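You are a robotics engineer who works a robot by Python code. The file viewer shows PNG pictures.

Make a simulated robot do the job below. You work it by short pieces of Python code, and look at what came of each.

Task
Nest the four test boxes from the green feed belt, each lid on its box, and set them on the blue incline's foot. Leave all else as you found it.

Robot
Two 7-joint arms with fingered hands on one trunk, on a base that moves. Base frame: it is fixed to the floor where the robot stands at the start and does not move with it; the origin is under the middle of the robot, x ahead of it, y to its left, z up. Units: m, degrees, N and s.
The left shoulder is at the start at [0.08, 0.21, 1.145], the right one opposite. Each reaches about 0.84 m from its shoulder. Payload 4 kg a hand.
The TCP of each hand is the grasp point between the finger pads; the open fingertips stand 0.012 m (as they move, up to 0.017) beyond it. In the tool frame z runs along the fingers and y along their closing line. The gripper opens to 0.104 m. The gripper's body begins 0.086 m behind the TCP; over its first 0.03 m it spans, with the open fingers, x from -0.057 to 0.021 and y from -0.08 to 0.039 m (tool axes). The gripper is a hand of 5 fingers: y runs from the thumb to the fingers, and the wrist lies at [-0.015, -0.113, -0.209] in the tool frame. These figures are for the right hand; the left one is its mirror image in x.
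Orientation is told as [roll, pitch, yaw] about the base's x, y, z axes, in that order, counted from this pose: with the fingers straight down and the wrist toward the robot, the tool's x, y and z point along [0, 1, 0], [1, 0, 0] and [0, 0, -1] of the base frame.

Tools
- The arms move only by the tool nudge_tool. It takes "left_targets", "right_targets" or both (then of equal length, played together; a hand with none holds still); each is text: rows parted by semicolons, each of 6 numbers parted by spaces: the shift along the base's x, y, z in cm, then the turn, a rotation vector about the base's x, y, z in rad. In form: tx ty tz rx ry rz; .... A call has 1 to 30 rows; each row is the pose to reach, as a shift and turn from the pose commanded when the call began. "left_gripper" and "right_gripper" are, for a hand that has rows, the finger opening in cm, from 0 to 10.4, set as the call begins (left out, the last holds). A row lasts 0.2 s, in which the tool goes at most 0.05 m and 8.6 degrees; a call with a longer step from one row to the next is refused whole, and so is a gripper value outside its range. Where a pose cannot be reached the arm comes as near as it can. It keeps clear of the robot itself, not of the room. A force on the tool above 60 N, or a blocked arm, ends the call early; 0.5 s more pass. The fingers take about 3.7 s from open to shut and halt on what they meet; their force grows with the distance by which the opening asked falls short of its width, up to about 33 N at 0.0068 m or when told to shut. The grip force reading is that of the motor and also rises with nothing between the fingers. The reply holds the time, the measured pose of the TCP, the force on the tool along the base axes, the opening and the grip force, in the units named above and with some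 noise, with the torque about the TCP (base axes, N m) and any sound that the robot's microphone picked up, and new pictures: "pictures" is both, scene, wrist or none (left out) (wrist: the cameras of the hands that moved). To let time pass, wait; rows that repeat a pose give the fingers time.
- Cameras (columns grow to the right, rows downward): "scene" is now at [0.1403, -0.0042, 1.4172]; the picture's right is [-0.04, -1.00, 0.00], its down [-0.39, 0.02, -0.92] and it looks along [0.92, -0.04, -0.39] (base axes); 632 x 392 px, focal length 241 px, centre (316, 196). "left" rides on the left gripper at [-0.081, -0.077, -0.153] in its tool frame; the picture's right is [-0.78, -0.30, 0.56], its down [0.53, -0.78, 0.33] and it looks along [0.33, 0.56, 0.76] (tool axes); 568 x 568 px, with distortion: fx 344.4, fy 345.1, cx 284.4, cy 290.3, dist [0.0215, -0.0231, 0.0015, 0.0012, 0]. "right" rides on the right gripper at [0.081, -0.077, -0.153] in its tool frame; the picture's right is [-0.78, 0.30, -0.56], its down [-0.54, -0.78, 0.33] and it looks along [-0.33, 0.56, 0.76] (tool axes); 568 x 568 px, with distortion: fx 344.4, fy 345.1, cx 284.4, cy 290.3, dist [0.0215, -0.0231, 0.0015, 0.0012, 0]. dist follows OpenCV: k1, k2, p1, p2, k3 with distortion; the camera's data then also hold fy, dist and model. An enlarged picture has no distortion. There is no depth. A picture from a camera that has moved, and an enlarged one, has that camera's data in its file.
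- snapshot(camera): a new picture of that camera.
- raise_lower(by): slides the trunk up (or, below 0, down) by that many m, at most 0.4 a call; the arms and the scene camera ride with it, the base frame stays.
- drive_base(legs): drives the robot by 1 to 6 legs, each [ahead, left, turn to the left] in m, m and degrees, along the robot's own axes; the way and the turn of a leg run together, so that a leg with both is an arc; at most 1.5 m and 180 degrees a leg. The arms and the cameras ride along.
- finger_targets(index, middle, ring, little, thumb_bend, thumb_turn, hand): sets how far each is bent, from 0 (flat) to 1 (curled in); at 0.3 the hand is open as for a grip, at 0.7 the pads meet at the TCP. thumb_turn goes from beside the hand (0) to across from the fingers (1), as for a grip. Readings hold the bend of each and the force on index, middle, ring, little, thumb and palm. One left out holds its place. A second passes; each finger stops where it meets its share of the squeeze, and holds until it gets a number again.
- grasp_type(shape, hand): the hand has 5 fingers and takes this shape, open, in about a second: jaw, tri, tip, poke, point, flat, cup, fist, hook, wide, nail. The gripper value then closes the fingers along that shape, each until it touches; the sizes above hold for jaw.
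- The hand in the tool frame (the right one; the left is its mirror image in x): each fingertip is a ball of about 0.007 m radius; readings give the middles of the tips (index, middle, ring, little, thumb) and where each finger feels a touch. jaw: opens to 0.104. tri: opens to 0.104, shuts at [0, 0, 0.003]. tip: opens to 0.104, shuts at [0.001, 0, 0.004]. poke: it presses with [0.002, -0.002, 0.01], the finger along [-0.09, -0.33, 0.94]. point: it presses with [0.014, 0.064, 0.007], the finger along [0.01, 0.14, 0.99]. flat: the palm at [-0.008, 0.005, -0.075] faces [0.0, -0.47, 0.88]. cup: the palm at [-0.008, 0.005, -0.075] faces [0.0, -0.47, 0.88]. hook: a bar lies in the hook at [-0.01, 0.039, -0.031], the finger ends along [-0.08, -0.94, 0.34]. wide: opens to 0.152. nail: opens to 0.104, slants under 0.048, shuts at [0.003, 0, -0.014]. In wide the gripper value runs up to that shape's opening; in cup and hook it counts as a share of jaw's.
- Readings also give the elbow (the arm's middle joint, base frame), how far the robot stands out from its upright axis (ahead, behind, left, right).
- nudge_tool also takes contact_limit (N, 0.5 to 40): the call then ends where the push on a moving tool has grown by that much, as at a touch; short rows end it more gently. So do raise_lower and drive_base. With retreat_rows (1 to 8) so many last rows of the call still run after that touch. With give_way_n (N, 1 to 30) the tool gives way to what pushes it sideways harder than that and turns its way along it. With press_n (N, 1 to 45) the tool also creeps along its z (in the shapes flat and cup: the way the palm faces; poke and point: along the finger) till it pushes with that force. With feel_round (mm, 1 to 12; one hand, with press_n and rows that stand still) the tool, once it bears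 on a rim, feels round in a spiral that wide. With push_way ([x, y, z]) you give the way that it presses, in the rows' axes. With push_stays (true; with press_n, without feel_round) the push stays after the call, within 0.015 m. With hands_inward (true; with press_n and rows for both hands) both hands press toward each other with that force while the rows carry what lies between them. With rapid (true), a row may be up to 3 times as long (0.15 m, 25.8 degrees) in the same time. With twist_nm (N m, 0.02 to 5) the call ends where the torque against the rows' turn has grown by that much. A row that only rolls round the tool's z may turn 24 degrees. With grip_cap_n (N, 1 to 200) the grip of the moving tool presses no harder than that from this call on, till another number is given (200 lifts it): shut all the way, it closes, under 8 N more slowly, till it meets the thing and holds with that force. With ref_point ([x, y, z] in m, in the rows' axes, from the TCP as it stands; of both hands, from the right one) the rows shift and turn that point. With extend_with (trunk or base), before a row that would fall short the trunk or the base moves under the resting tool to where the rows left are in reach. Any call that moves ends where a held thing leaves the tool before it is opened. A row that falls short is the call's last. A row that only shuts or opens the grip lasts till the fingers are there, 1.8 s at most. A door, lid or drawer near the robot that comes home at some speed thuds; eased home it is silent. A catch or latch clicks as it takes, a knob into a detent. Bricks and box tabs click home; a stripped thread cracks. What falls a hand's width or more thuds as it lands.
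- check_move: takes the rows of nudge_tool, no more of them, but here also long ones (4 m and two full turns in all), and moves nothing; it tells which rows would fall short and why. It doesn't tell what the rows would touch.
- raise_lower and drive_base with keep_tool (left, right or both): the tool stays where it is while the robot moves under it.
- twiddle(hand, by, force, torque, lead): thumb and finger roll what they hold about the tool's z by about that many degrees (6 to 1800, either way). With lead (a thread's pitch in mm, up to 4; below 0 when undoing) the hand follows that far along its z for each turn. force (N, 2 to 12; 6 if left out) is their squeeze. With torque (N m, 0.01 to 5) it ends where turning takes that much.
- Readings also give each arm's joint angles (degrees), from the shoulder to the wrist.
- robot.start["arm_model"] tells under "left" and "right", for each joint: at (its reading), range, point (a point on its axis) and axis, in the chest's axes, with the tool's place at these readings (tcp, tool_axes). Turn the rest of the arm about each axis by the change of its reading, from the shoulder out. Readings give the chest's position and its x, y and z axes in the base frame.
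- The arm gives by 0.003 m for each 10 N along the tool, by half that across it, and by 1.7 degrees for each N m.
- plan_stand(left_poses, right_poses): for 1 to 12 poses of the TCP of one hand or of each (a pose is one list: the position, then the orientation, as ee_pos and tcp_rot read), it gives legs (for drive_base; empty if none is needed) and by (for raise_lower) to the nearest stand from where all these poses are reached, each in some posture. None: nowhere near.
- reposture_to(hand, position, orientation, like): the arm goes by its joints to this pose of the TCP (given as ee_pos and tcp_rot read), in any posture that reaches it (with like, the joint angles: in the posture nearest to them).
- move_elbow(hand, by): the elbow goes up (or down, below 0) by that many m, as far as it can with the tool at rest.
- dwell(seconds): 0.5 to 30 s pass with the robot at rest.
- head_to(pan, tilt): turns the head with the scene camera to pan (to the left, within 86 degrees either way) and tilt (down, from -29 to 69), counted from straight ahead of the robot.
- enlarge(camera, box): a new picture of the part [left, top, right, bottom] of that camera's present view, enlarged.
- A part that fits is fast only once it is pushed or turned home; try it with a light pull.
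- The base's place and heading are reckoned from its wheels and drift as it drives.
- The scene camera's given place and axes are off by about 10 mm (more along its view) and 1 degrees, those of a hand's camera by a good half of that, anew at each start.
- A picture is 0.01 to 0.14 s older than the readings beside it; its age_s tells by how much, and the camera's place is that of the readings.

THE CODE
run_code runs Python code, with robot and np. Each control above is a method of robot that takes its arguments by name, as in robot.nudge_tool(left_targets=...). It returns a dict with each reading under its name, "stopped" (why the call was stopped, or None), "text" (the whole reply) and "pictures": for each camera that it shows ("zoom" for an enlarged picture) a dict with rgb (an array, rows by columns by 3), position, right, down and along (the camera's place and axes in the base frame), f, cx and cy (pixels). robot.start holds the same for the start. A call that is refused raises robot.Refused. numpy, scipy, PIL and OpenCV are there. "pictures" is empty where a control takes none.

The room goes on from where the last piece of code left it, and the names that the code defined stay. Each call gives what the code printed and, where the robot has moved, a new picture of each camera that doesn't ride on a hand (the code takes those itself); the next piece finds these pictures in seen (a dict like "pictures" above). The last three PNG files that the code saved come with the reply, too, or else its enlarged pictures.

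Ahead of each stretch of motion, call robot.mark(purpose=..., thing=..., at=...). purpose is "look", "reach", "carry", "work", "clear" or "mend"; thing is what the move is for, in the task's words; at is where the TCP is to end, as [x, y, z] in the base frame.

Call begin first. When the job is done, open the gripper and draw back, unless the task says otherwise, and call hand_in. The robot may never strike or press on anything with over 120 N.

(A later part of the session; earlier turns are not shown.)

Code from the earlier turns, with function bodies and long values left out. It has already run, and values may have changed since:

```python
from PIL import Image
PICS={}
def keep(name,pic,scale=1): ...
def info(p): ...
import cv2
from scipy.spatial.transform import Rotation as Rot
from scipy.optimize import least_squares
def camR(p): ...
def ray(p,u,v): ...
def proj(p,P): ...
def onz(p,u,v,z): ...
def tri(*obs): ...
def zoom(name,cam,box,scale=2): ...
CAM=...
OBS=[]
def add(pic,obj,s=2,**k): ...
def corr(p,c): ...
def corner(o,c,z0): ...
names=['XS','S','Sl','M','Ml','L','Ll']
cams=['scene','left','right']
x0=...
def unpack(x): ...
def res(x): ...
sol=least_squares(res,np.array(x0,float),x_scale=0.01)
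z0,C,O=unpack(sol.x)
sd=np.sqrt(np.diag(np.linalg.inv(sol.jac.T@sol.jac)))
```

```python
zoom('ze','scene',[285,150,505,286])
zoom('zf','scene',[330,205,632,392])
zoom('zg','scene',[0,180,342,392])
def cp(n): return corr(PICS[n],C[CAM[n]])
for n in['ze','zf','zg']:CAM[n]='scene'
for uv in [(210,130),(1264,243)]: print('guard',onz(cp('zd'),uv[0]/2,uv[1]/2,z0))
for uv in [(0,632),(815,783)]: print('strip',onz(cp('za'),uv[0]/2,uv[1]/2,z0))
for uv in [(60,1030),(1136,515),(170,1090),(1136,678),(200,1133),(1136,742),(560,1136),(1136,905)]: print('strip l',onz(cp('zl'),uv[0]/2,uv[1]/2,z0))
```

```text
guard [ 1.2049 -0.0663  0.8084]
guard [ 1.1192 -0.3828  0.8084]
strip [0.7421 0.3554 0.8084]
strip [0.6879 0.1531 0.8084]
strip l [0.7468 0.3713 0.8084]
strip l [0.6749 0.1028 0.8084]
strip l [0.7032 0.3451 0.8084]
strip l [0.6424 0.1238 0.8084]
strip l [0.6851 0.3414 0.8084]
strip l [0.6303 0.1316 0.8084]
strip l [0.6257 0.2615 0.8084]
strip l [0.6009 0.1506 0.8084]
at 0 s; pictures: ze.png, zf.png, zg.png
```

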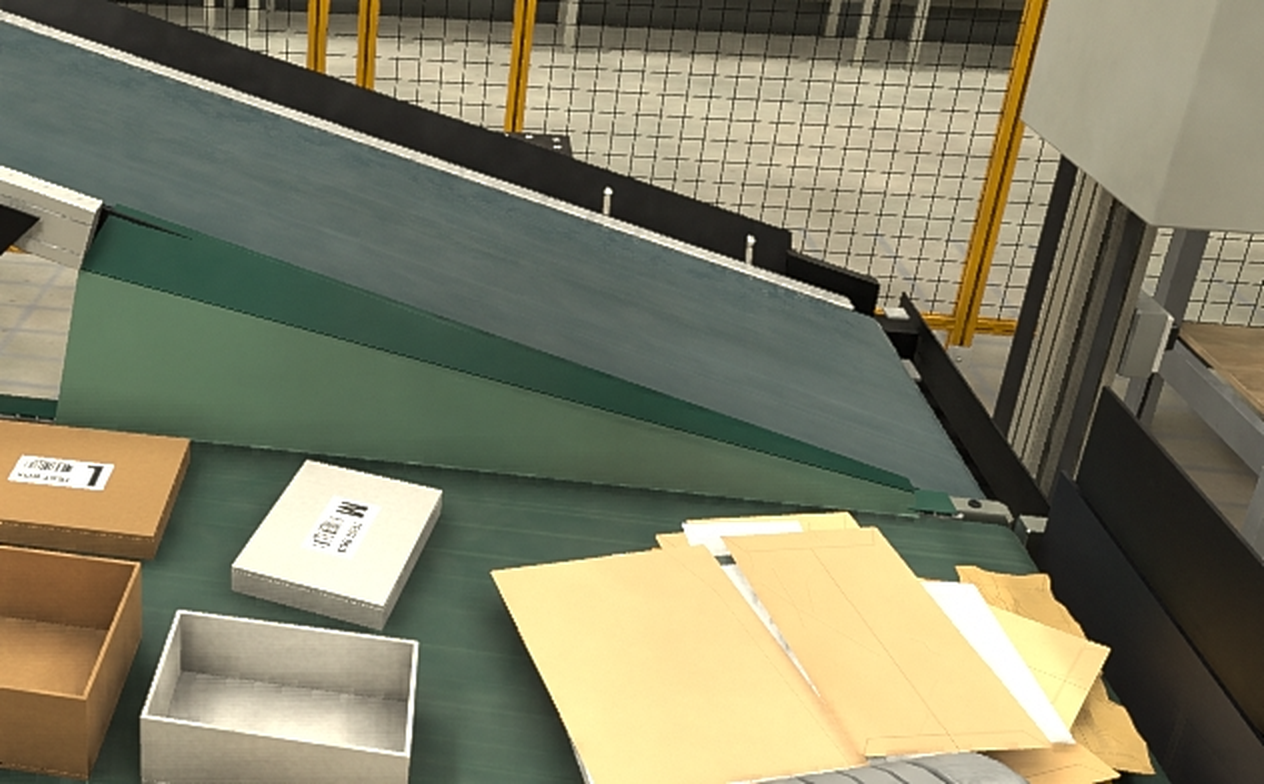

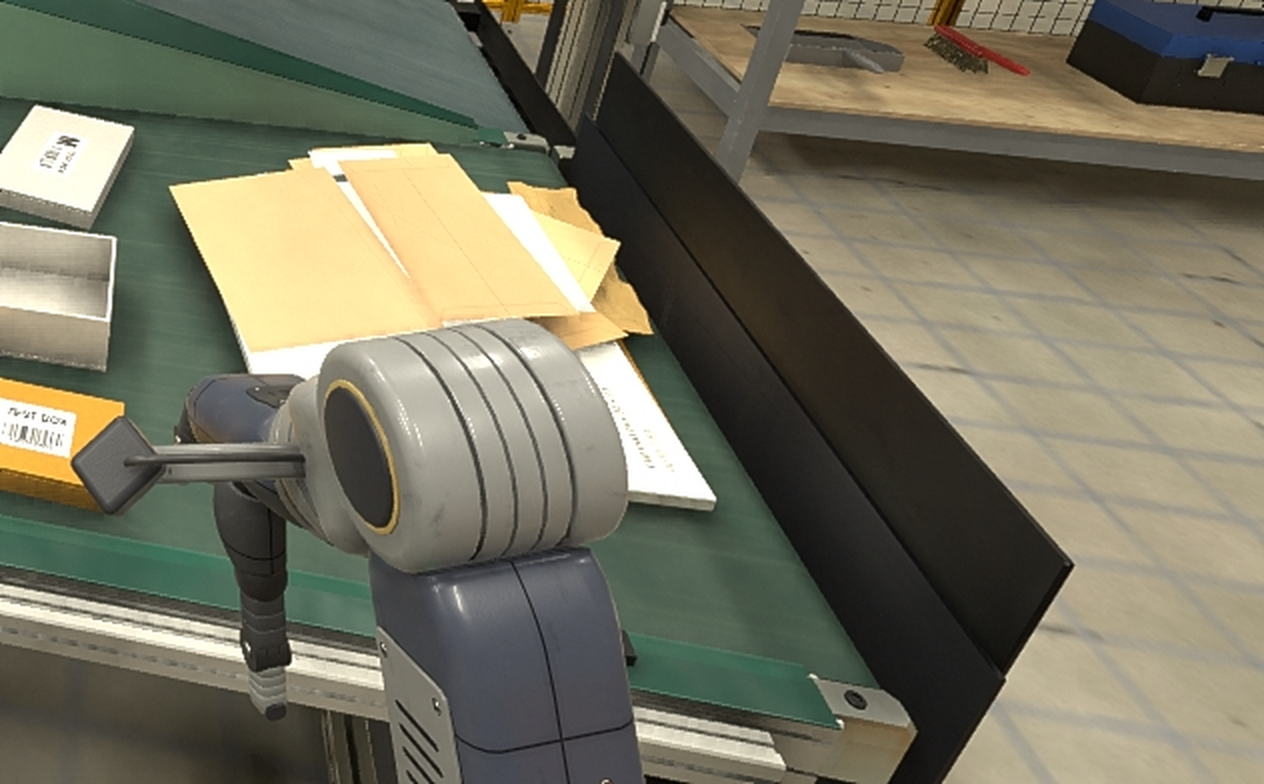

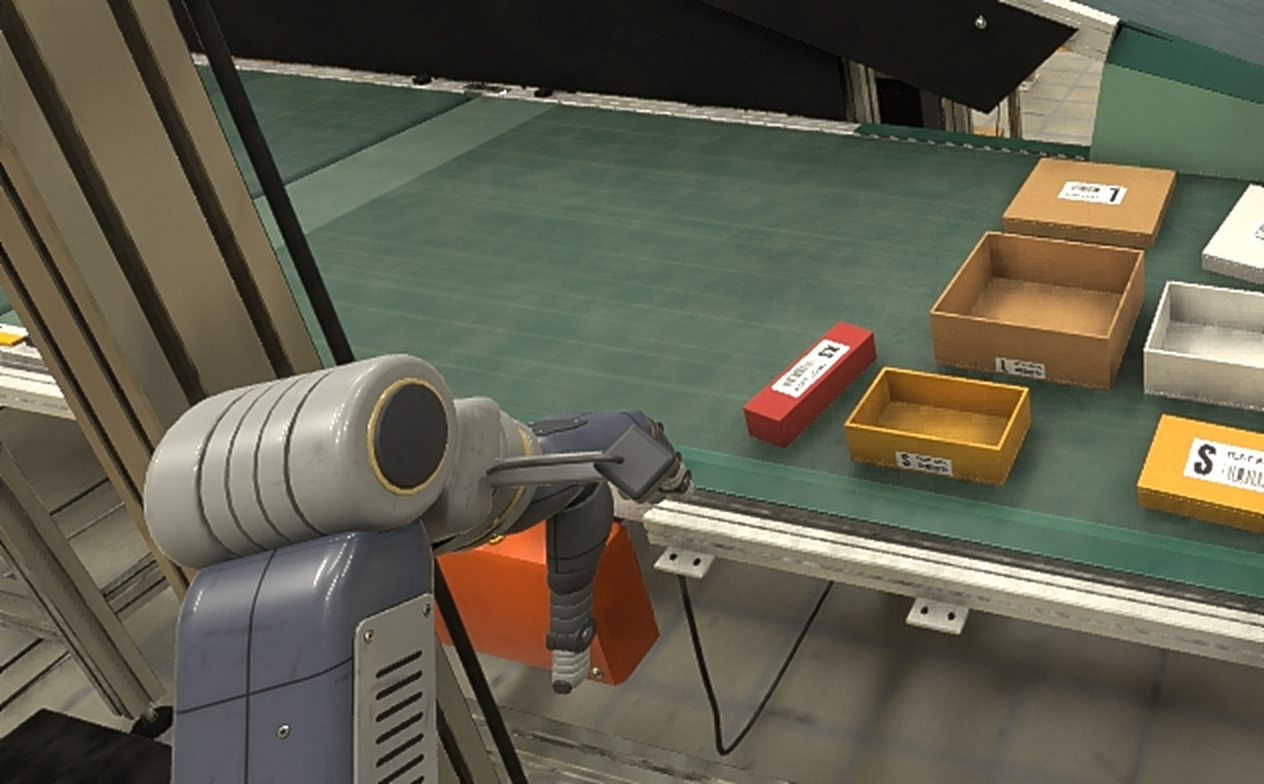

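```python
zoom('zh','right',[370,0,568,270]);CAM['zh']='right'
BY=np.radians(-15.1)
Rb=Rot.from_euler('z',BY).as_matrix()
def B(P): return np.array(P)@Rb
def W(P): return Rb@np.array(P)
def T(*obs):
    P,e=tri(*[(cp(n),u/2,v/2) for n,u,v in obs]);return B(P),e
print('bolt1',T(('ze',608,191),('right0',1011,156)))
print('bolt2',T(('ze',751,240),('right0',1040,268)))
print('corner screw near',T(('zf',855,699),('right0',930,1031)))
print('corner screw far',T(('zf',521,137),('right0',1012,505)))
print('bracket',T(('zg',923,613),('left0',975,460)))
print('bracket2',T(('zg',672,560),('left0',556,607)))
print('orange screw',T(('zg',597,673),('left0',564,716)))
for n in names: print(n,B([*O[n][:2],z0]))
def onn(p,u,v,n):
    o,d=ray(p,u,v);o=B(o);d=B(d);return o+d*(n-o[0])/d[0]
def ont(p,u,v,t):
    o,d=ray(p,u,v);o=B(o);d=B(d);return o+d*(t-o[1])/d[1]
print('guard base',B(onz(cp('ze'),57/2,418/2,z0)),B(onz(cp('ze'),915/2,518/2,z0)))
for uv in[(80,270),(915,492),(110,207),(895,473),(980,497)]: print(uv,onn(cp('ze'),uv[0]/2,uv[1]/2,1.185),onn(cp('ze'),uv[0]/2,uv[1]/2,1.26))
print('post foot',B(onz(cp('left0'),845/2,875/2,0)),B(onz(cp('left0'),858/2,940/2,0)))
print('leg',B(onz(cp('right0'),372/2,855/2,0)),'post2',B(onz(cp('right0'),365/2,1050/2,0)),B(onz(cp('right0'),320/2,1110/2,0)),B(onz(cp('right0'),402/2,1030/2,0)))
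```

```text
bolt1 (array([ 1.6591, -0.1265,  0.9013]), [0.0003, 0.0003])
bolt2 (array([ 1.6572, -0.2836,  0.8564]), [0.0005, 0.0005])
corner screw near (array([ 0.6039, -0.3888,  0.8155]), [0.0005, 0.0005])
corner screw far (array([ 1.2295, -0.4017,  0.7952]), [0.004, 0.004])
bracket (array([0.5469, 0.3131, 0.7795]), [0.0009, 0.0009])
bracket2 (array([0.5592, 0.5436, 0.7578]), [0.0005, 0.0005])
orange screw (array([0.532 , 0.6261, 0.6316]), [0.0008, 0.0008])
XS [0.7038 0.4942 0.8084]
S [0.6763 0.3548 0.8084]
Sl [0.6831 0.0984 0.8084]
M [0.8216 0.1178 0.8084]
Ml [1.0397 0.1036 0.8084]
L [0.8348 0.316  0.8084]
Ll [1.0713 0.3342 0.8084]
guard base [1.1937 0.3753 0.8084] [ 1.1791 -0.3385  0.8084]
(80, 270) [1.185  0.3472 0.9594] [1.26   0.3692 0.9266]
(915, 492) [ 1.185  -0.3362  0.8285] [ 1.26   -0.3632  0.7863]
(110, 207) [1.185  0.3197 1.0187] [1.26   0.3398 0.9901]
(895, 473) [ 1.185  -0.3186  0.8437] [ 1.26   -0.3444  0.8026]
(980, 497) [ 1.185  -0.3833  0.83  ] [ 1.26   -0.4136  0.788 ]
post foot [0.4151 0.5916 0.    ] [0.3354 0.5951 0.    ]
leg [ 0.6464 -0.2509  0.    ] post2 [ 0.4562 -0.4144  0.    ] [ 0.3752 -0.4078  0.    ] [ 0.5021 -0.4451  0.    ]
at 0 s; pictures: zh.png
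```

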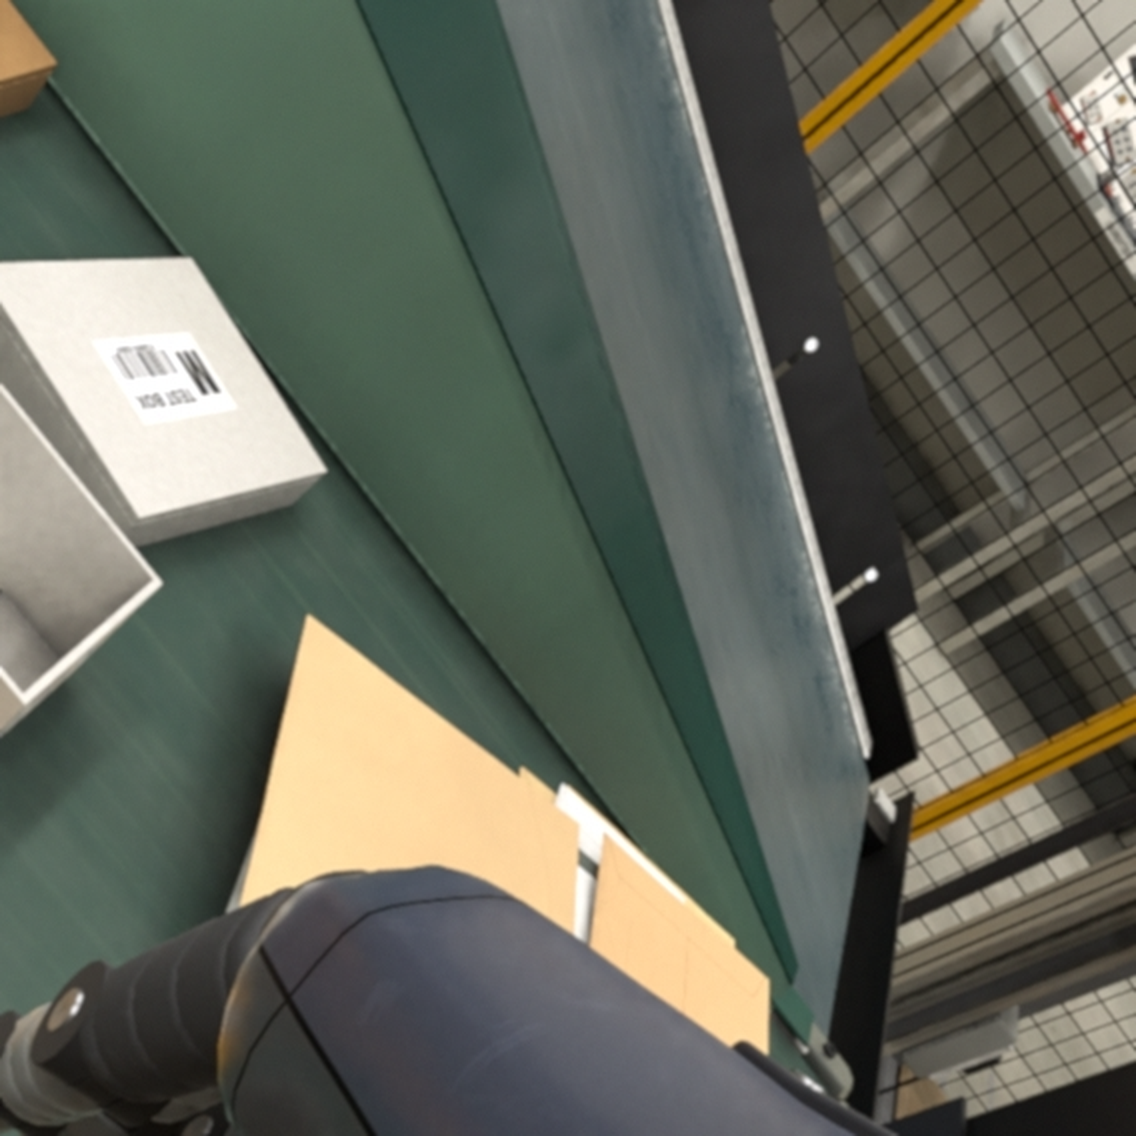

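```python
def ps(**k):
    try:
        r=robot.plan_stand(**k);print({a:b for a,b in r.items() if a not in('pictures',)})
    except Exception as e: print('ERR',e)
ps(left_poses=[[*W([1.071,0.334,0.82]),0,0,-15]])
ps(right_poses=[[*W([1.04,0.104,0.82]),0,0,60]])
ps(right_poses=[[*W([1.04,0.104,0.82]),0,0,-117]])
ps(left_poses=[[*W([1.04,0.104,0.82]),0,0,-117]])
ps(left_poses=[[*W([1.04,0.104,0.82]),0,0,63]])
ps(right_poses=[[*W([1.37,-0.27,0.86]),0,0,-15]])
ps(right_poses=[[*W([1.37,-0.27,0.86]),0,-55,-15]])
ps(right_poses=[[*W([1.55,-0.27,0.86]),0,-30,75]],left_poses=[[*W([1.35,-0.27,0.86]),0,-30,75]])
```

```text
{'stopped': None, 'text': 'legs: [[0.375, 0.075, 0.0], [0.0, 0.0, -30.0]]\nby: -0.1', 'legs': [[0.375, 0.075, 0.0], [0.0, 0.0, -30.0]], 'by': -0.1}
{'stopped': None, 'text': 'legs: [[0.375, 0.075, 0.0], [0.0, 0.0, 30.0]]\nby: -0.1', 'legs': [[0.375, 0.075, 0.0], [0.0, 0.0, 30.0]], 'by': -0.1}
{'stopped': None, 'text': 'legs: [[0.375, 0.075, 0.0], [0.0, 0.0, 60.0]]\nby: -0.1', 'legs': [[0.375, 0.075, 0.0], [0.0, 0.0, 60.0]], 'by': -0.1}
{'stopped': None, 'text': 'legs: [[0.375, 0.075, 0.0], [0.0, 0.0, -60.0]]\nby: -0.1', 'legs': [[0.375, 0.075, 0.0], [0.0, 0.0, -60.0]], 'by': -0.1}
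{'stopped': None, 'text': 'legs: [[0.3, -0.15, 0.0], [0.0, 0.0, -60.0]]\nby: 0.0', 'legs': [[0.3, -0.15, 0.0], [0.0, 0.0, -60.0]], 'by': 0.0}
{'stopped': None, 'text': 'legs: [[0.675, -1.05, 0.0], [0.0, 0.0, 90.0]]\nby: 0.0', 'legs': [[0.675, -1.05, 0.0], [0.0, 0.0, 90.0]], 'by': 0.0}
{'stopped': None, 'text': 'legs: None\nby: None', 'legs': None, 'by': None}
{'stopped': None, 'text': 'legs: [[0.975, -1.125, 0.0], [0.0, 0.0, 30.0]]\nby: -0.1', 'legs': [[0.975, -1.125, 0.0], [0.0, 0.0, 30.0]], 'by': -0.1}
at 0 s; pictures: scene
```

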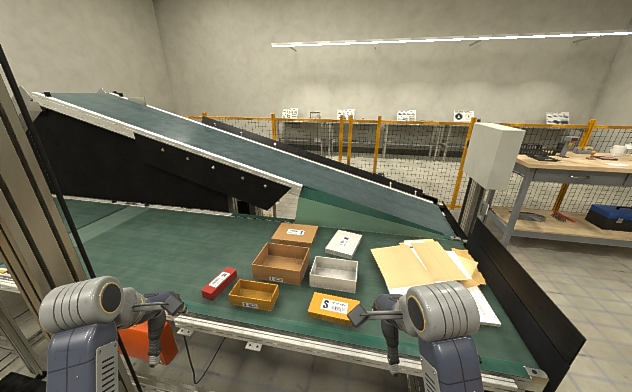

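```python
LAST=robot.start
def show(r,hands='lr',extra=()):
    global LAST
    LAST=r
    print('t',r.get('clock'),'stopped:',r['stopped'],'base',r.get('robot x, y, heading'),'chest',r.get('chest position'))
    for h in ['left','right']:
        if h[0] in hands and h+'_ee_pos' in r:
            print(h,'B',B(r[h+'_ee_pos']),'rot',r[h+'_tcp_rot'],'F',B(r[h+'_ft_force']).round(1),'Tq',r[h+'_wrist_torque'],'gap',r[h+'_finger_gap'],'gf',r[h+'_finger_force'],r[h+'_finger forces'])
            print('   elbow',B(r[h+'_elbow']),'q',r[h+'_joint angles']);print('   tips',r[h+'_fingertips'],r[h+'_bend'])
    known=set(robot.start.keys())
    for k,v in r.items():
        if k not in known: print('  +',k,v)
robot.mark(purpose='look',thing='test boxes on the green feed belt',at=[0.5309,0.3014,0.9359])
r=robot.head_to(pan=0,tilt=46);show(r)
keep('s1',r['pictures']['scene'],2);CAM['s1']='scene'
print('cable',B(onz(cp('left0'),918/2,880/2,0)))
```

```text
t 1.3 stopped: None base [0.0007, -0.0024, 0.0] chest [0.003, 0.0024, 1.1457]
left B [0.4339 0.4297 0.9361] rot [-0.2, 0.1, 0.0] F [-0.2 -0.7 -0.4] Tq [-0.01, 0.02, 0.0] gap 0.1038 gf 0.0 [0.1, 0.0, 0.0, 0.0, 0.0, 0.0]
   elbow [0.1714 0.3155 0.9008] q [16.7, 39.8, 1.3, 100.7, 10.2, -104.7, -12.2]
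   tips [[-0.0064, 0.0579, 0.0028], [0.0113, 0.0586, 0.0037], [0.0281, 0.0604, -0.0007], [0.0426, 0.0568, -0.0192], [0.0006, -0.0596, 0.0022]] [0.3, 0.3, 0.3, 0.3, 0.3, 0.97]
right B [ 0.5063 -0.0298  0.9531] rot [-0.1, 0.1, 0.0] F [-0.   0.4  1.3] Tq [0.0, -0.03, 0.02] gap 0.1038 gf 0.2 [0.1, 0.0, 0.0, 0.0, 0.0, 0.1]
   elbow [ 0.2858 -0.1345  0.8939] q [-2.8, 36.1, -4.6, 115.1, -1.9, -114.3, 6.0]
   tips [[0.0059, 0.0582, 0.0029], [-0.0103, 0.0584, 0.0037], [-0.0281, 0.0588, 0.0003], [-0.0426, 0.0572, -0.0184], [-0.0003, -0.0592, 0.0023]] [0.3, 0.3, 0.3, 0.3, 0.3, 0.97]
cable [0.4002 0.501  0.    ]
at 1 s; pictures: scene, s1.png
```

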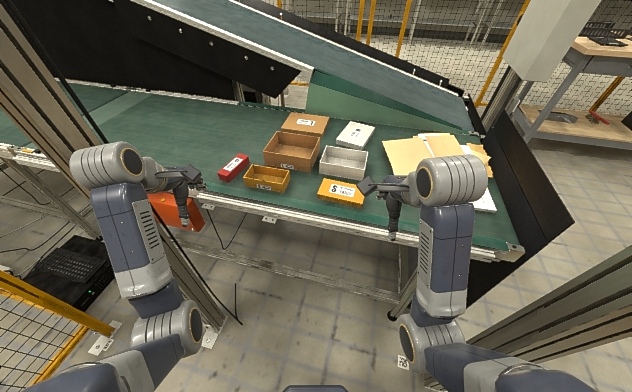

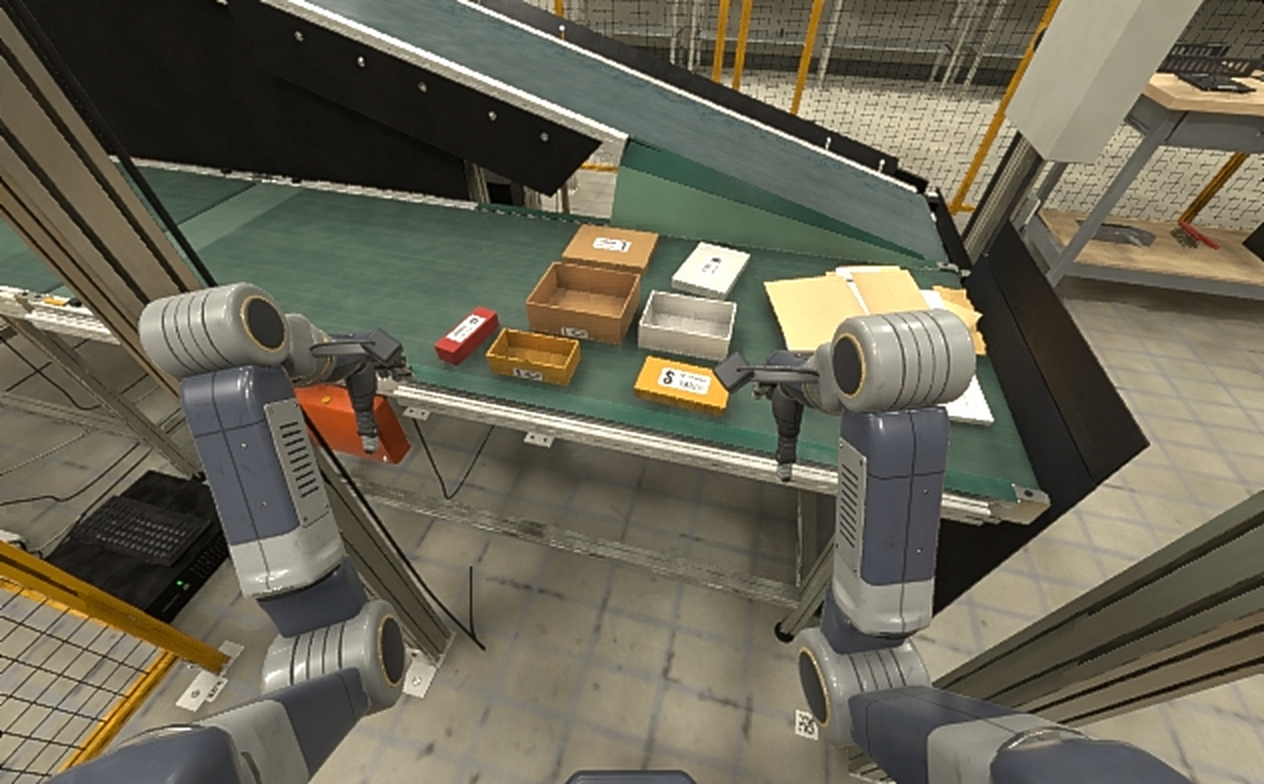

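```python
def plane(n,a,b,s=2):
    o,d1=ray(cp(n),a[0]/s,a[1]/s);_,d2=ray(cp(n),b[0]/s,b[1]/s);N=np.cross(d1,d2);return o,N/np.linalg.norm(N)
def hit(n,uv,pl,s=2):
    o,d=ray(cp(n),uv[0]/s,uv[1]/s);return B(o+d*((pl[0]-o)@pl[1])/(d@pl[1]))
pl=plane('left0',(512,828),(800,860))
for uv in[(0,0),(100,133),(215,285),(330,455),(430,590)]: print('cable',hit('s1',uv,pl), onn(cp('s1'),uv[0]/2,uv[1]/2,0.41))
for uv in[(0,20),(200,288),(340,478),(450,632)]: print('post',onn(cp('s1'),uv[0]/2,uv[1]/2,0.415))
print('floor',[B(onz(cp('s1'),u/2,v/2,0)) for u,v in[(450,632),(484,648),(471,568),(785,630),(222,668),(932,685),(1052,282),(960,210)]])
print('beam',T(('s1',537,529),('right0',105,545)))
AM=robot.start['arm_model']
def fk(hand,q,full=False):
    m=AM[hand];R=np.eye(3);t=np.zeros(3);pts=[]
    for i in range(7):
        a=np.array(m['axis'][i]);a/=np.linalg.norm(a);p0=np.array(m['point'][i]);pts.append(R@p0+t)
        Ri=Rot.from_rotvec(a*np.radians(q[i]-m['at'][i])).as_matrix()
        t=R@(p0-Ri@p0)+t;R=R@Ri
    return R@np.array(m['tcp'])+t,R@np.array(m['tool_axes']).T,pts
R0=np.array([[0,1,0],[1,0,0],[0,0,-1.]]).T
def toolR(rpy): return Rot.from_euler('xyz',rpy,degrees=True).as_matrix()@R0
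def ik(hand,P,R,q0=None):
    m=AM[hand];q0=np.array(m['at'] if q0 is None else q0,float);rg=np.array(m['range'])
    def f(q):
        p,Rr,_=fk(hand,q);return np.r_[(p-P)*1000,Rot.from_matrix(Rr@R.T).as_rotvec()*200,(q-q0)*0.003]
    s=least_squares(f,np.clip(q0,rg[:,0]+.1,rg[:,1]-.1),bounds=(rg[:,0],rg[:,1]));return s.x,np.linalg.norm(s.fun[:6])
def test(hand,stand,Pb,rpy,q0=None):
    n,t,h,zc=stand;Rs=Rot.from_euler('z',h,degrees=True).as_matrix();c=np.array([n,t,zc])
    q,e=ik(hand,Rs.T@(np.array(Pb)-c),Rs.T@toolR(rpy),q0);pts=fk(hand,q)[2]
    print(hand,Pb,rpy,'err %.1f'%e,q.round(0),'elbow',(Rs@pts[3]+c).round(3),'wrist',(Rs@pts[5]+c).round(3));return q
st=(0.2,0.2,0,1.146)
for z in(0.93,0.83):
    test('left',st,[.704,.494,z],[0,0,80]);test('left',st,[.704,.494,z],[0,0,-100]);test('left',st,[.676,.355,z],[0,0,0]);test('left',st,[.82,.118,z],[0,0,0])
    test('right',st,[.683,.098,z],[0,0,0]);test('right',st,[.676,.355,z],[0,0,0]);test('right',st,[.835,.316,z],[0,0,0]);test('right',st,[.704,.494,z],[0,0,80])
st=(0.34,0.2,0,1.046)
test('right',st,[1.02,.108,.825],[0,0,78]);test('left',st,[1.02,.108,.825],[0,0,-102])
test('right',st,[1.071,.23,.82],[0,0,0]);test('left',st,[1.071,.334,.82],[0,0,0])
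```

```text
cable [0.4517 0.6198 1.3167] [0.41   0.5466 1.324 ]
cable [0.4487 0.6112 1.2256] [0.41   0.5438 1.2432]
cable [0.4432 0.5951 1.0748] [0.41   0.5379 1.1057]
cable [0.4423 0.6103 0.7613] [0.41   0.5529 0.8232]
cable [0.4317 0.5911 0.2712] [0.41   0.5526 0.3484]
post [0.415  0.5697 1.3118]
post [0.415  0.571  1.0933]
post [0.415  0.577  0.7497]
post [0.415  0.6024 0.0302]
floor [array([0.4216, 0.615 , 0.    ]), array([0.4087, 0.5092, 0.    ]), array([0.5957, 0.6447, 0.    ]), array([ 0.6544, -0.2523,  0.    ]), array([ 0.1971,  1.1315, -0.    ]), array([ 0.6152, -0.614 ,  0.    ]), array([ 2.7242, -1.5146,  0.    ]), array([ 3.4842, -1.2237,  0.    ])]
beam (array([0.5827, 0.2956, 0.4119]), [0.0706, 0.0706])
left [0.704, 0.494, 0.93] [0, 0, 80] err 0.0 [ -14.   44.   15.   91.  -54. -115.   50.] elbow [0.467 0.356 0.919] wrist [0.67  0.385 1.139]
left [0.704, 0.494, 0.93] [0, 0, -100] err 0.0 [  43.   66.  -44.   60.   83. -115.  -86.] elbow [0.465 0.603 1.014] wrist [0.739 0.603 1.139]
left [0.676, 0.355, 0.93] [0, 0, 0] err 0.0 [  -0.   31.   -9.  115.   -1. -110.    9.] elbow [0.416 0.412 0.88 ] wrist [0.563 0.37  1.139]
left [0.82, 0.118, 0.93] [0, 0, 0] err 0.0 [-27.  62. -13.  56.  -9. -86.  34.] elbow [0.507 0.3   0.988] wrist [0.707 0.133 1.139]
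right [0.683, 0.098, 0.93] [0, 0, 0] err 0.0 [ -10.   33.   -9.  111.   -7. -109.   15.] elbow [0.425 0.013 0.885] wrist [0.57  0.083 1.139]
right [0.676, 0.355, 0.93] [0, 0, 0] err 0.0 [ -41.   53.  -17.   75.  -16. -103.   47.] elbow [0.454 0.133 0.95 ] wrist [0.563 0.34  1.139]
right [0.835, 0.316, 0.93] [0, 0, 0] err 0.0 [-31.  68. -12.  43. -11. -81.  37.] elbow [0.512 0.124 1.016] wrist [0.722 0.301 1.139]
right [0.704, 0.494, 0.93] [0, 0, 80] err 0.0 [-43.  76.   1.  27.  22. -73. -38.] elbow [0.487 0.185 1.054] wrist [0.699 0.38  1.139]
left [0.704, 0.494, 0.83] [0, 0, 80] err 0.0 [   1.   31.   -6.   87.  -36. -110.   69.] elbow [0.416 0.414 0.88 ] wrist [0.669 0.385 1.039]
left [0.704, 0.494, 0.83] [0, 0, -100] err 0.0 [  35.   52.  -26.   56.   58. -115. -100.] elbow [0.458 0.545 0.948] wrist [0.739 0.603 1.039]
left [0.676, 0.355, 0.83] [0, 0, 0] err 0.0 [  1.  14. -11. 111.  -3. -88.   9.] elbow [0.332 0.415 0.851] wrist [0.563 0.37  1.039]
left [0.82, 0.118, 0.83] [0, 0, 0] err 0.0 [-27.  53. -14.  52. -11. -74.  38.] elbow [0.482 0.312 0.949] wrist [0.707 0.133 1.039]
right [0.683, 0.098, 0.83] [0, 0, 0] err 0.0 [ -9.  17. -10. 107.  -9. -89.  17.] elbow [ 0.349 -0.003  0.854] wrist [0.57  0.083 1.039]
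right [0.676, 0.355, 0.83] [0, 0, 0] err 0.0 [-40.  42. -19.  71. -18. -90.  53.] elbow [0.426 0.105 0.912] wrist [0.563 0.34  1.039]
right [0.835, 0.316, 0.83] [0, 0, 0] err 0.0 [-31.  60. -12.  39. -13. -69.  41.] elbow [0.494 0.114 0.979] wrist [0.722 0.301 1.039]
right [0.704, 0.494, 0.83] [0, 0, 80] err 0.0 [-43.  70.   3.  19.  22. -61. -45.] elbow [0.476 0.179 1.024] wrist [0.699 0.38  1.039]
right [1.02, 0.108, 0.825] [0, 0, 78] err 0.0 [ -2.  84.  13.  10.  23. -86. -79.] elbow [0.713 0.002 0.995] wrist [ 1.011 -0.006  1.034]
left [1.02, 0.108, 0.825] [0, 0, -102] err 45.6 [-17.  88.  31.   2.   6. -77. -88.] elbow [0.699 0.31  1.018] wrist [0.99  0.235 1.033]
right [1.071, 0.23, 0.82] [0, 0, 0] err 0.0 [-21.  79.  -9.  18.  -7. -64.  27.] elbow [0.689 0.092 0.971] wrist [0.958 0.215 1.029]
left [1.071, 0.334, 0.82] [0, 0, 0] err 0.0 [ -4.  67.  -6.  43.   0. -73.   8.] elbow [0.685 0.391 0.91 ] wrist [0.958 0.349 1.029]
at 1 s; pictures: none, as the robot has not moved
```

```python
def leg_to(n,t,hb,frm=None):
    x,y,h=LAST['robot x, y, heading'] if frm is None else frm
    P=W([n,t,0]);dh=hb+np.degrees(BY)-h;a=np.radians(dh)
    d=Rot.from_euler('z',-(h+dh/2),degrees=True).apply(P-[x,y,0])/np.sinc(a/2/np.pi)
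    return [round(float(d[0]),4),round(float(d[1]),4),round(float(dh),2)]
lg=leg_to(0.20,0.195,0);print(lg)
robot.mark(purpose='reach',thing='XS test box',at=list(W([.704,.494,.836])))
r=robot.drive_base(legs=[lg]);show(r)
keep('s2',r['pictures']['scene'],2);CAM['s2']='scene'
for c in ['left','right']:
    keep(c+'2',robot.snapshot(camera=c)['pictures'][c],2);CAM[c+'2']=c
```

```text
[0.2235, 0.1698, -15.1]
t 3.8 stopped: None base [0.2458, 0.1522, -13.8] chest [0.2444, 0.1471, 1.145]
left B [0.7196 0.5169 0.9352] rot [0.0, 0.1, -14.0] F [-0.4 -0.6  0. ] Tq [-0.02, 0.03, 0.0] gap 0.1038 gf 0.1 [0.1, 0.0, 0.0, 0.1, 0.0, 0.0]
   elbow [0.4369 0.471  0.9017] q [16.7, 39.8, 1.3, 100.8, 10.2, -104.7, -12.1]
   tips [[-0.0064, 0.0579, 0.0028], [0.0113, 0.0586, 0.0037], [0.0281, 0.0604, -0.0007], [0.0426, 0.0568, -0.0192], [0.0006, -0.0596, 0.0022]] [0.3, 0.3, 0.3, 0.3, 0.3, 0.97]
right B [0.6803 0.053  0.9534] rot [-0.1, 0.1, -13.9] F [-0.7 -0.6  0.7] Tq [0.02, 0.01, -0.03] gap 0.1038 gf 0.1 [0.0, 0.0, 0.0, 0.0, 0.0, 0.0]
   elbow [0.4391 0.0069 0.8933] q [-2.8, 36.1, -4.6, 115.1, -1.9, -114.4, 6.0]
   tips [[0.0059, 0.0582, 0.0029], [-0.0103, 0.0584, 0.0037], [-0.0281, 0.0588, 0.0003], [-0.0426, 0.0572, -0.0184], [-0.0003, -0.0592, 0.0023]] [0.3, 0.3, 0.3, 0.3, 0.3, 0.97]
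at 4 s; pictures: scene, s2.png, left2.png, right2.png
```

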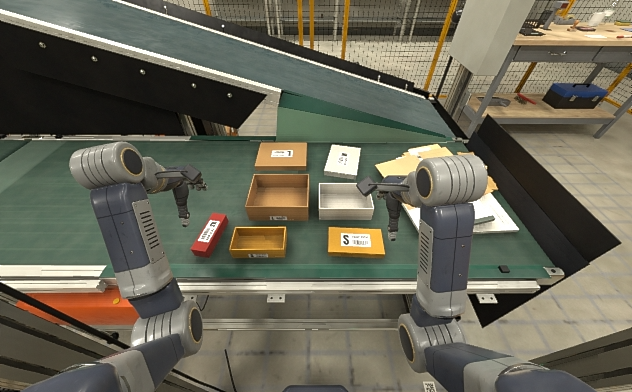

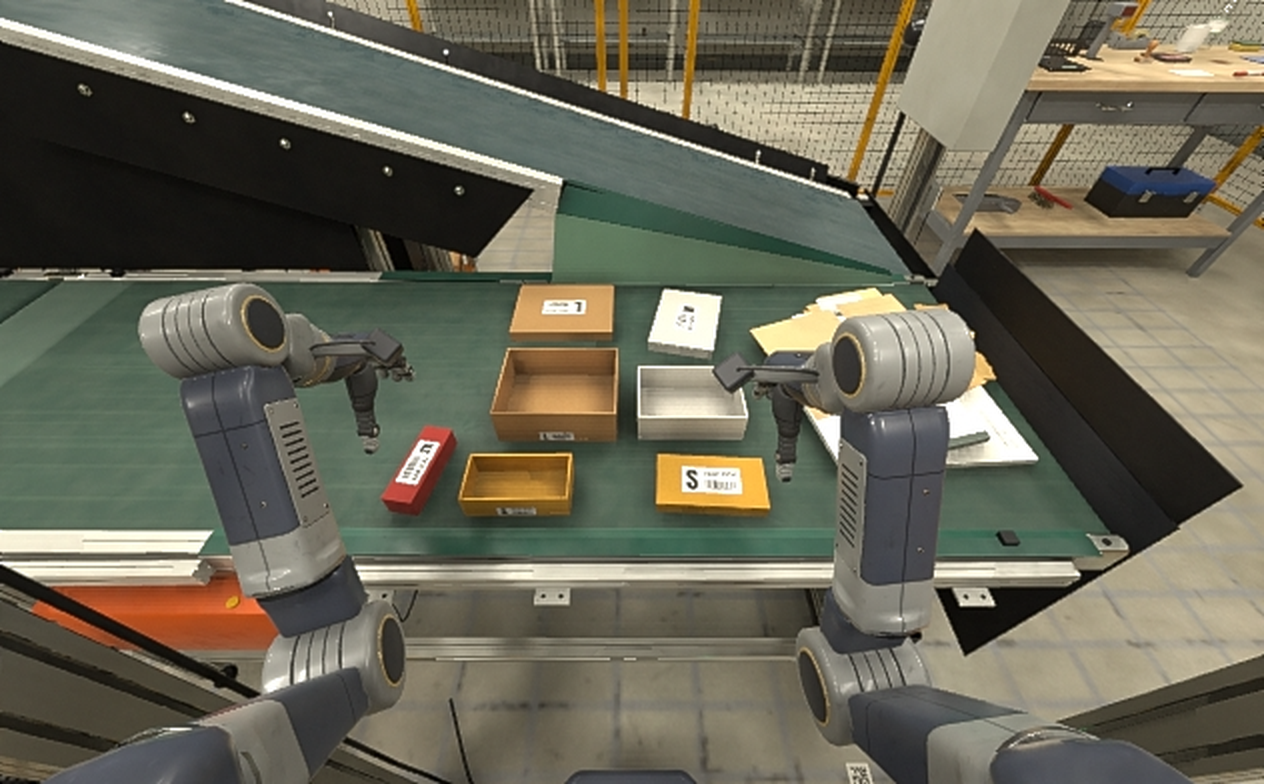

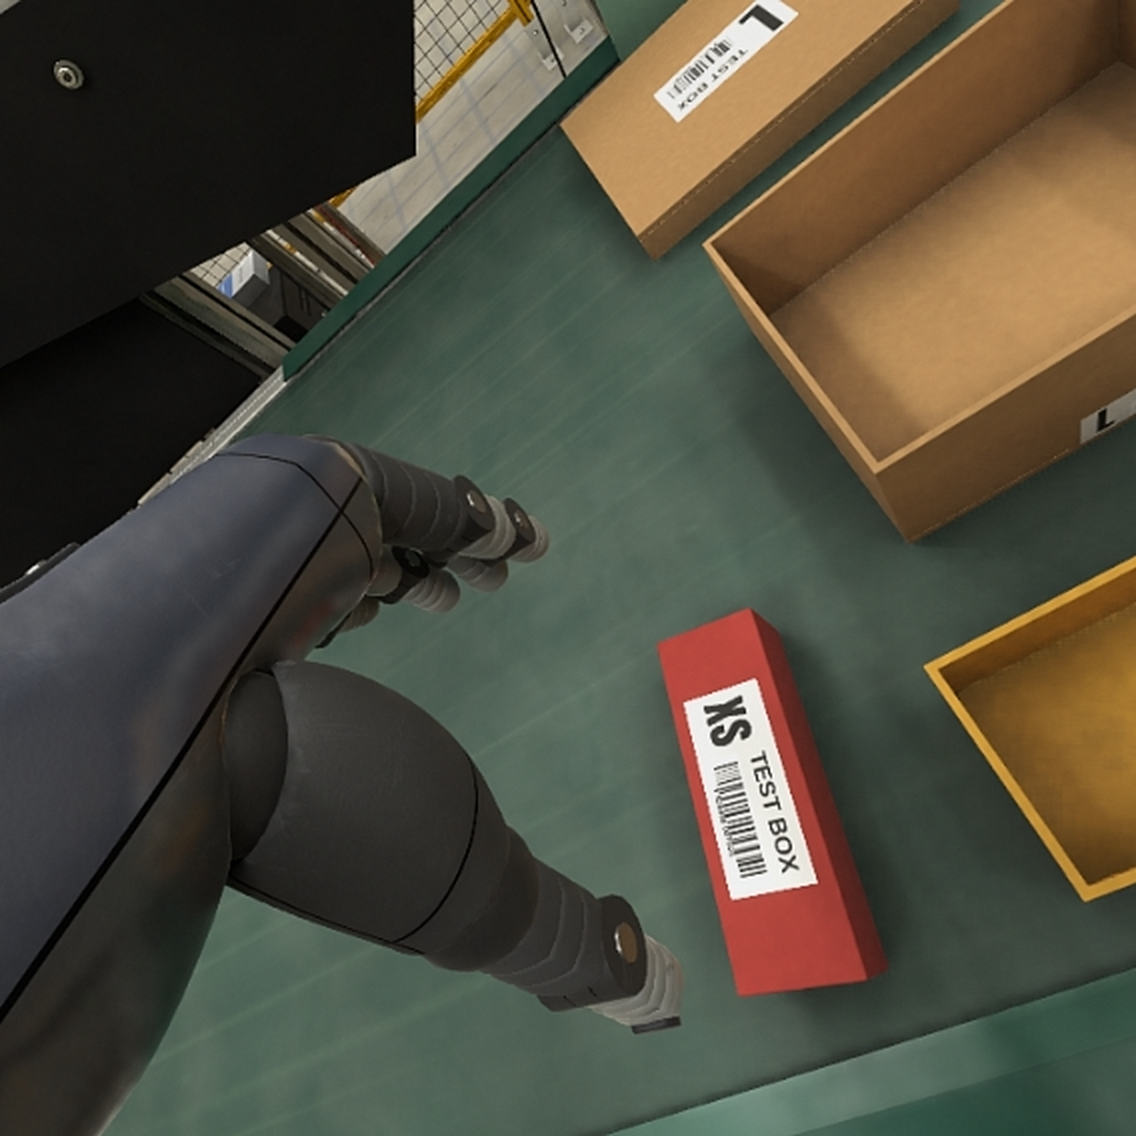

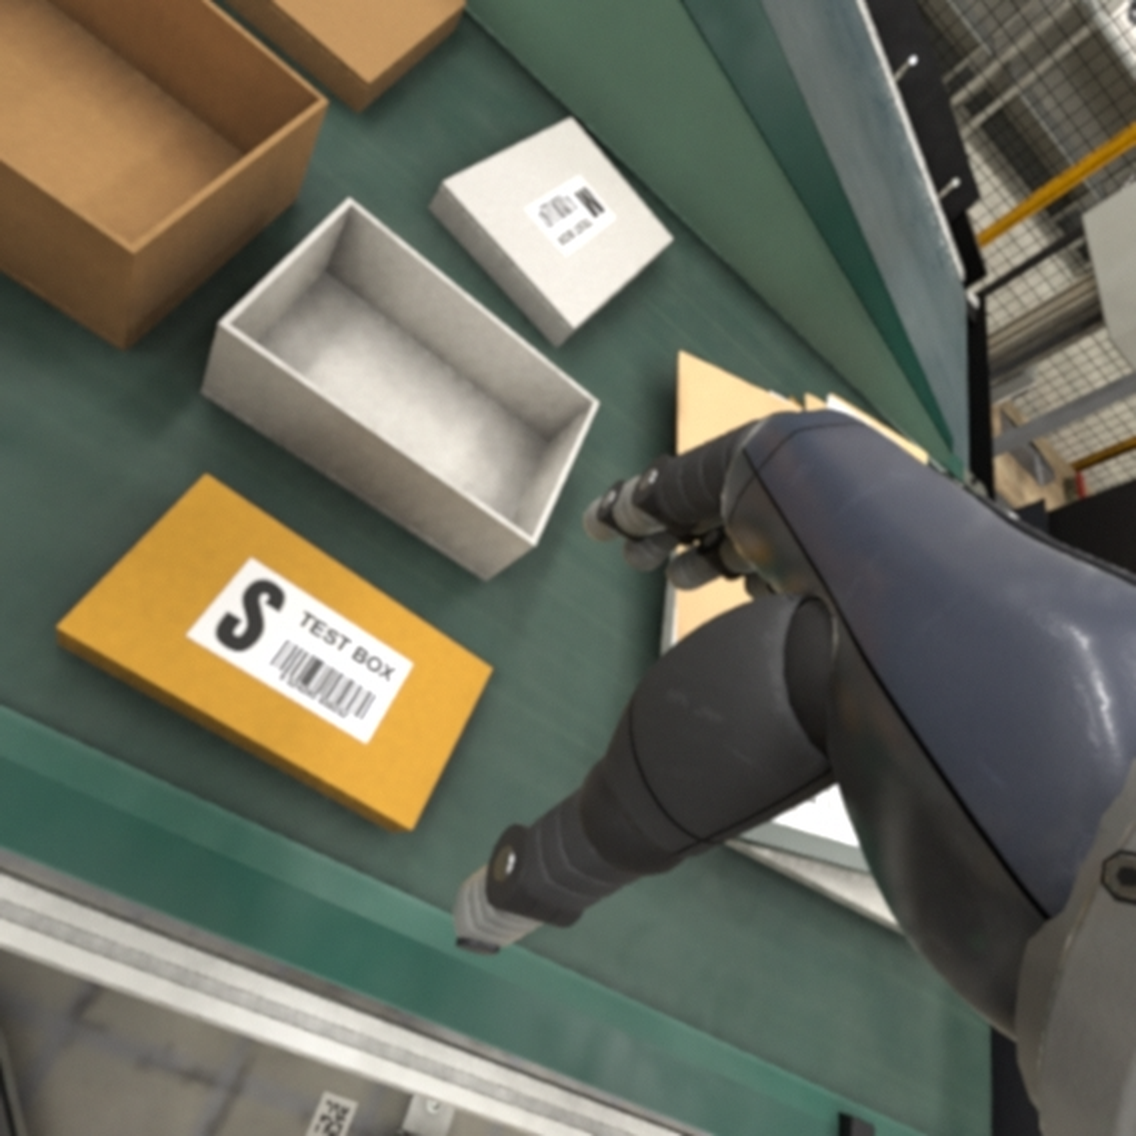

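```python
from PIL import ImageDraw
zoom('zi','scene',[185,165,335,262]);zoom('zj','scene',[240,135,400,234]);CAM['zi']=CAM['zj']='scene'
R2=r
def tipsW(r,h): return np.array(r[h+'_ee_pos'])+np.array(r[h+'_fingertips'])@toolR(r[h+'_tcp_rot']).T
ims=[]
for h,bx in[('left',[[195,230,295,330],[260,435,360,535]]),('right',[[280,215,380,315],[210,395,310,495]])]:
    p=cp(h+'2');TP=tipsW(r,h);uv=proj(p,TP);rad=0.007*344/((TP-p['position'])@p['along'])
    for b in bx:
        im=Image.fromarray(p['rgb']).crop(b).resize((600,600),Image.LANCZOS);d=ImageDraw.Draw(im)
        for (u,v),q in zip(uv,rad):
            u=(u-b[0])*6;v=(v-b[1])*6;q*=6;d.ellipse([u-q,v-q,u+q,v+q],outline='red')
        ims.append(np.array(im))
Image.fromarray(np.vstack([np.hstack(ims[:2]),np.hstack(ims[2:])])).save('tips.png')
```

```text
at 4 s; pictures: zi.png, zj.png, tips.png
```

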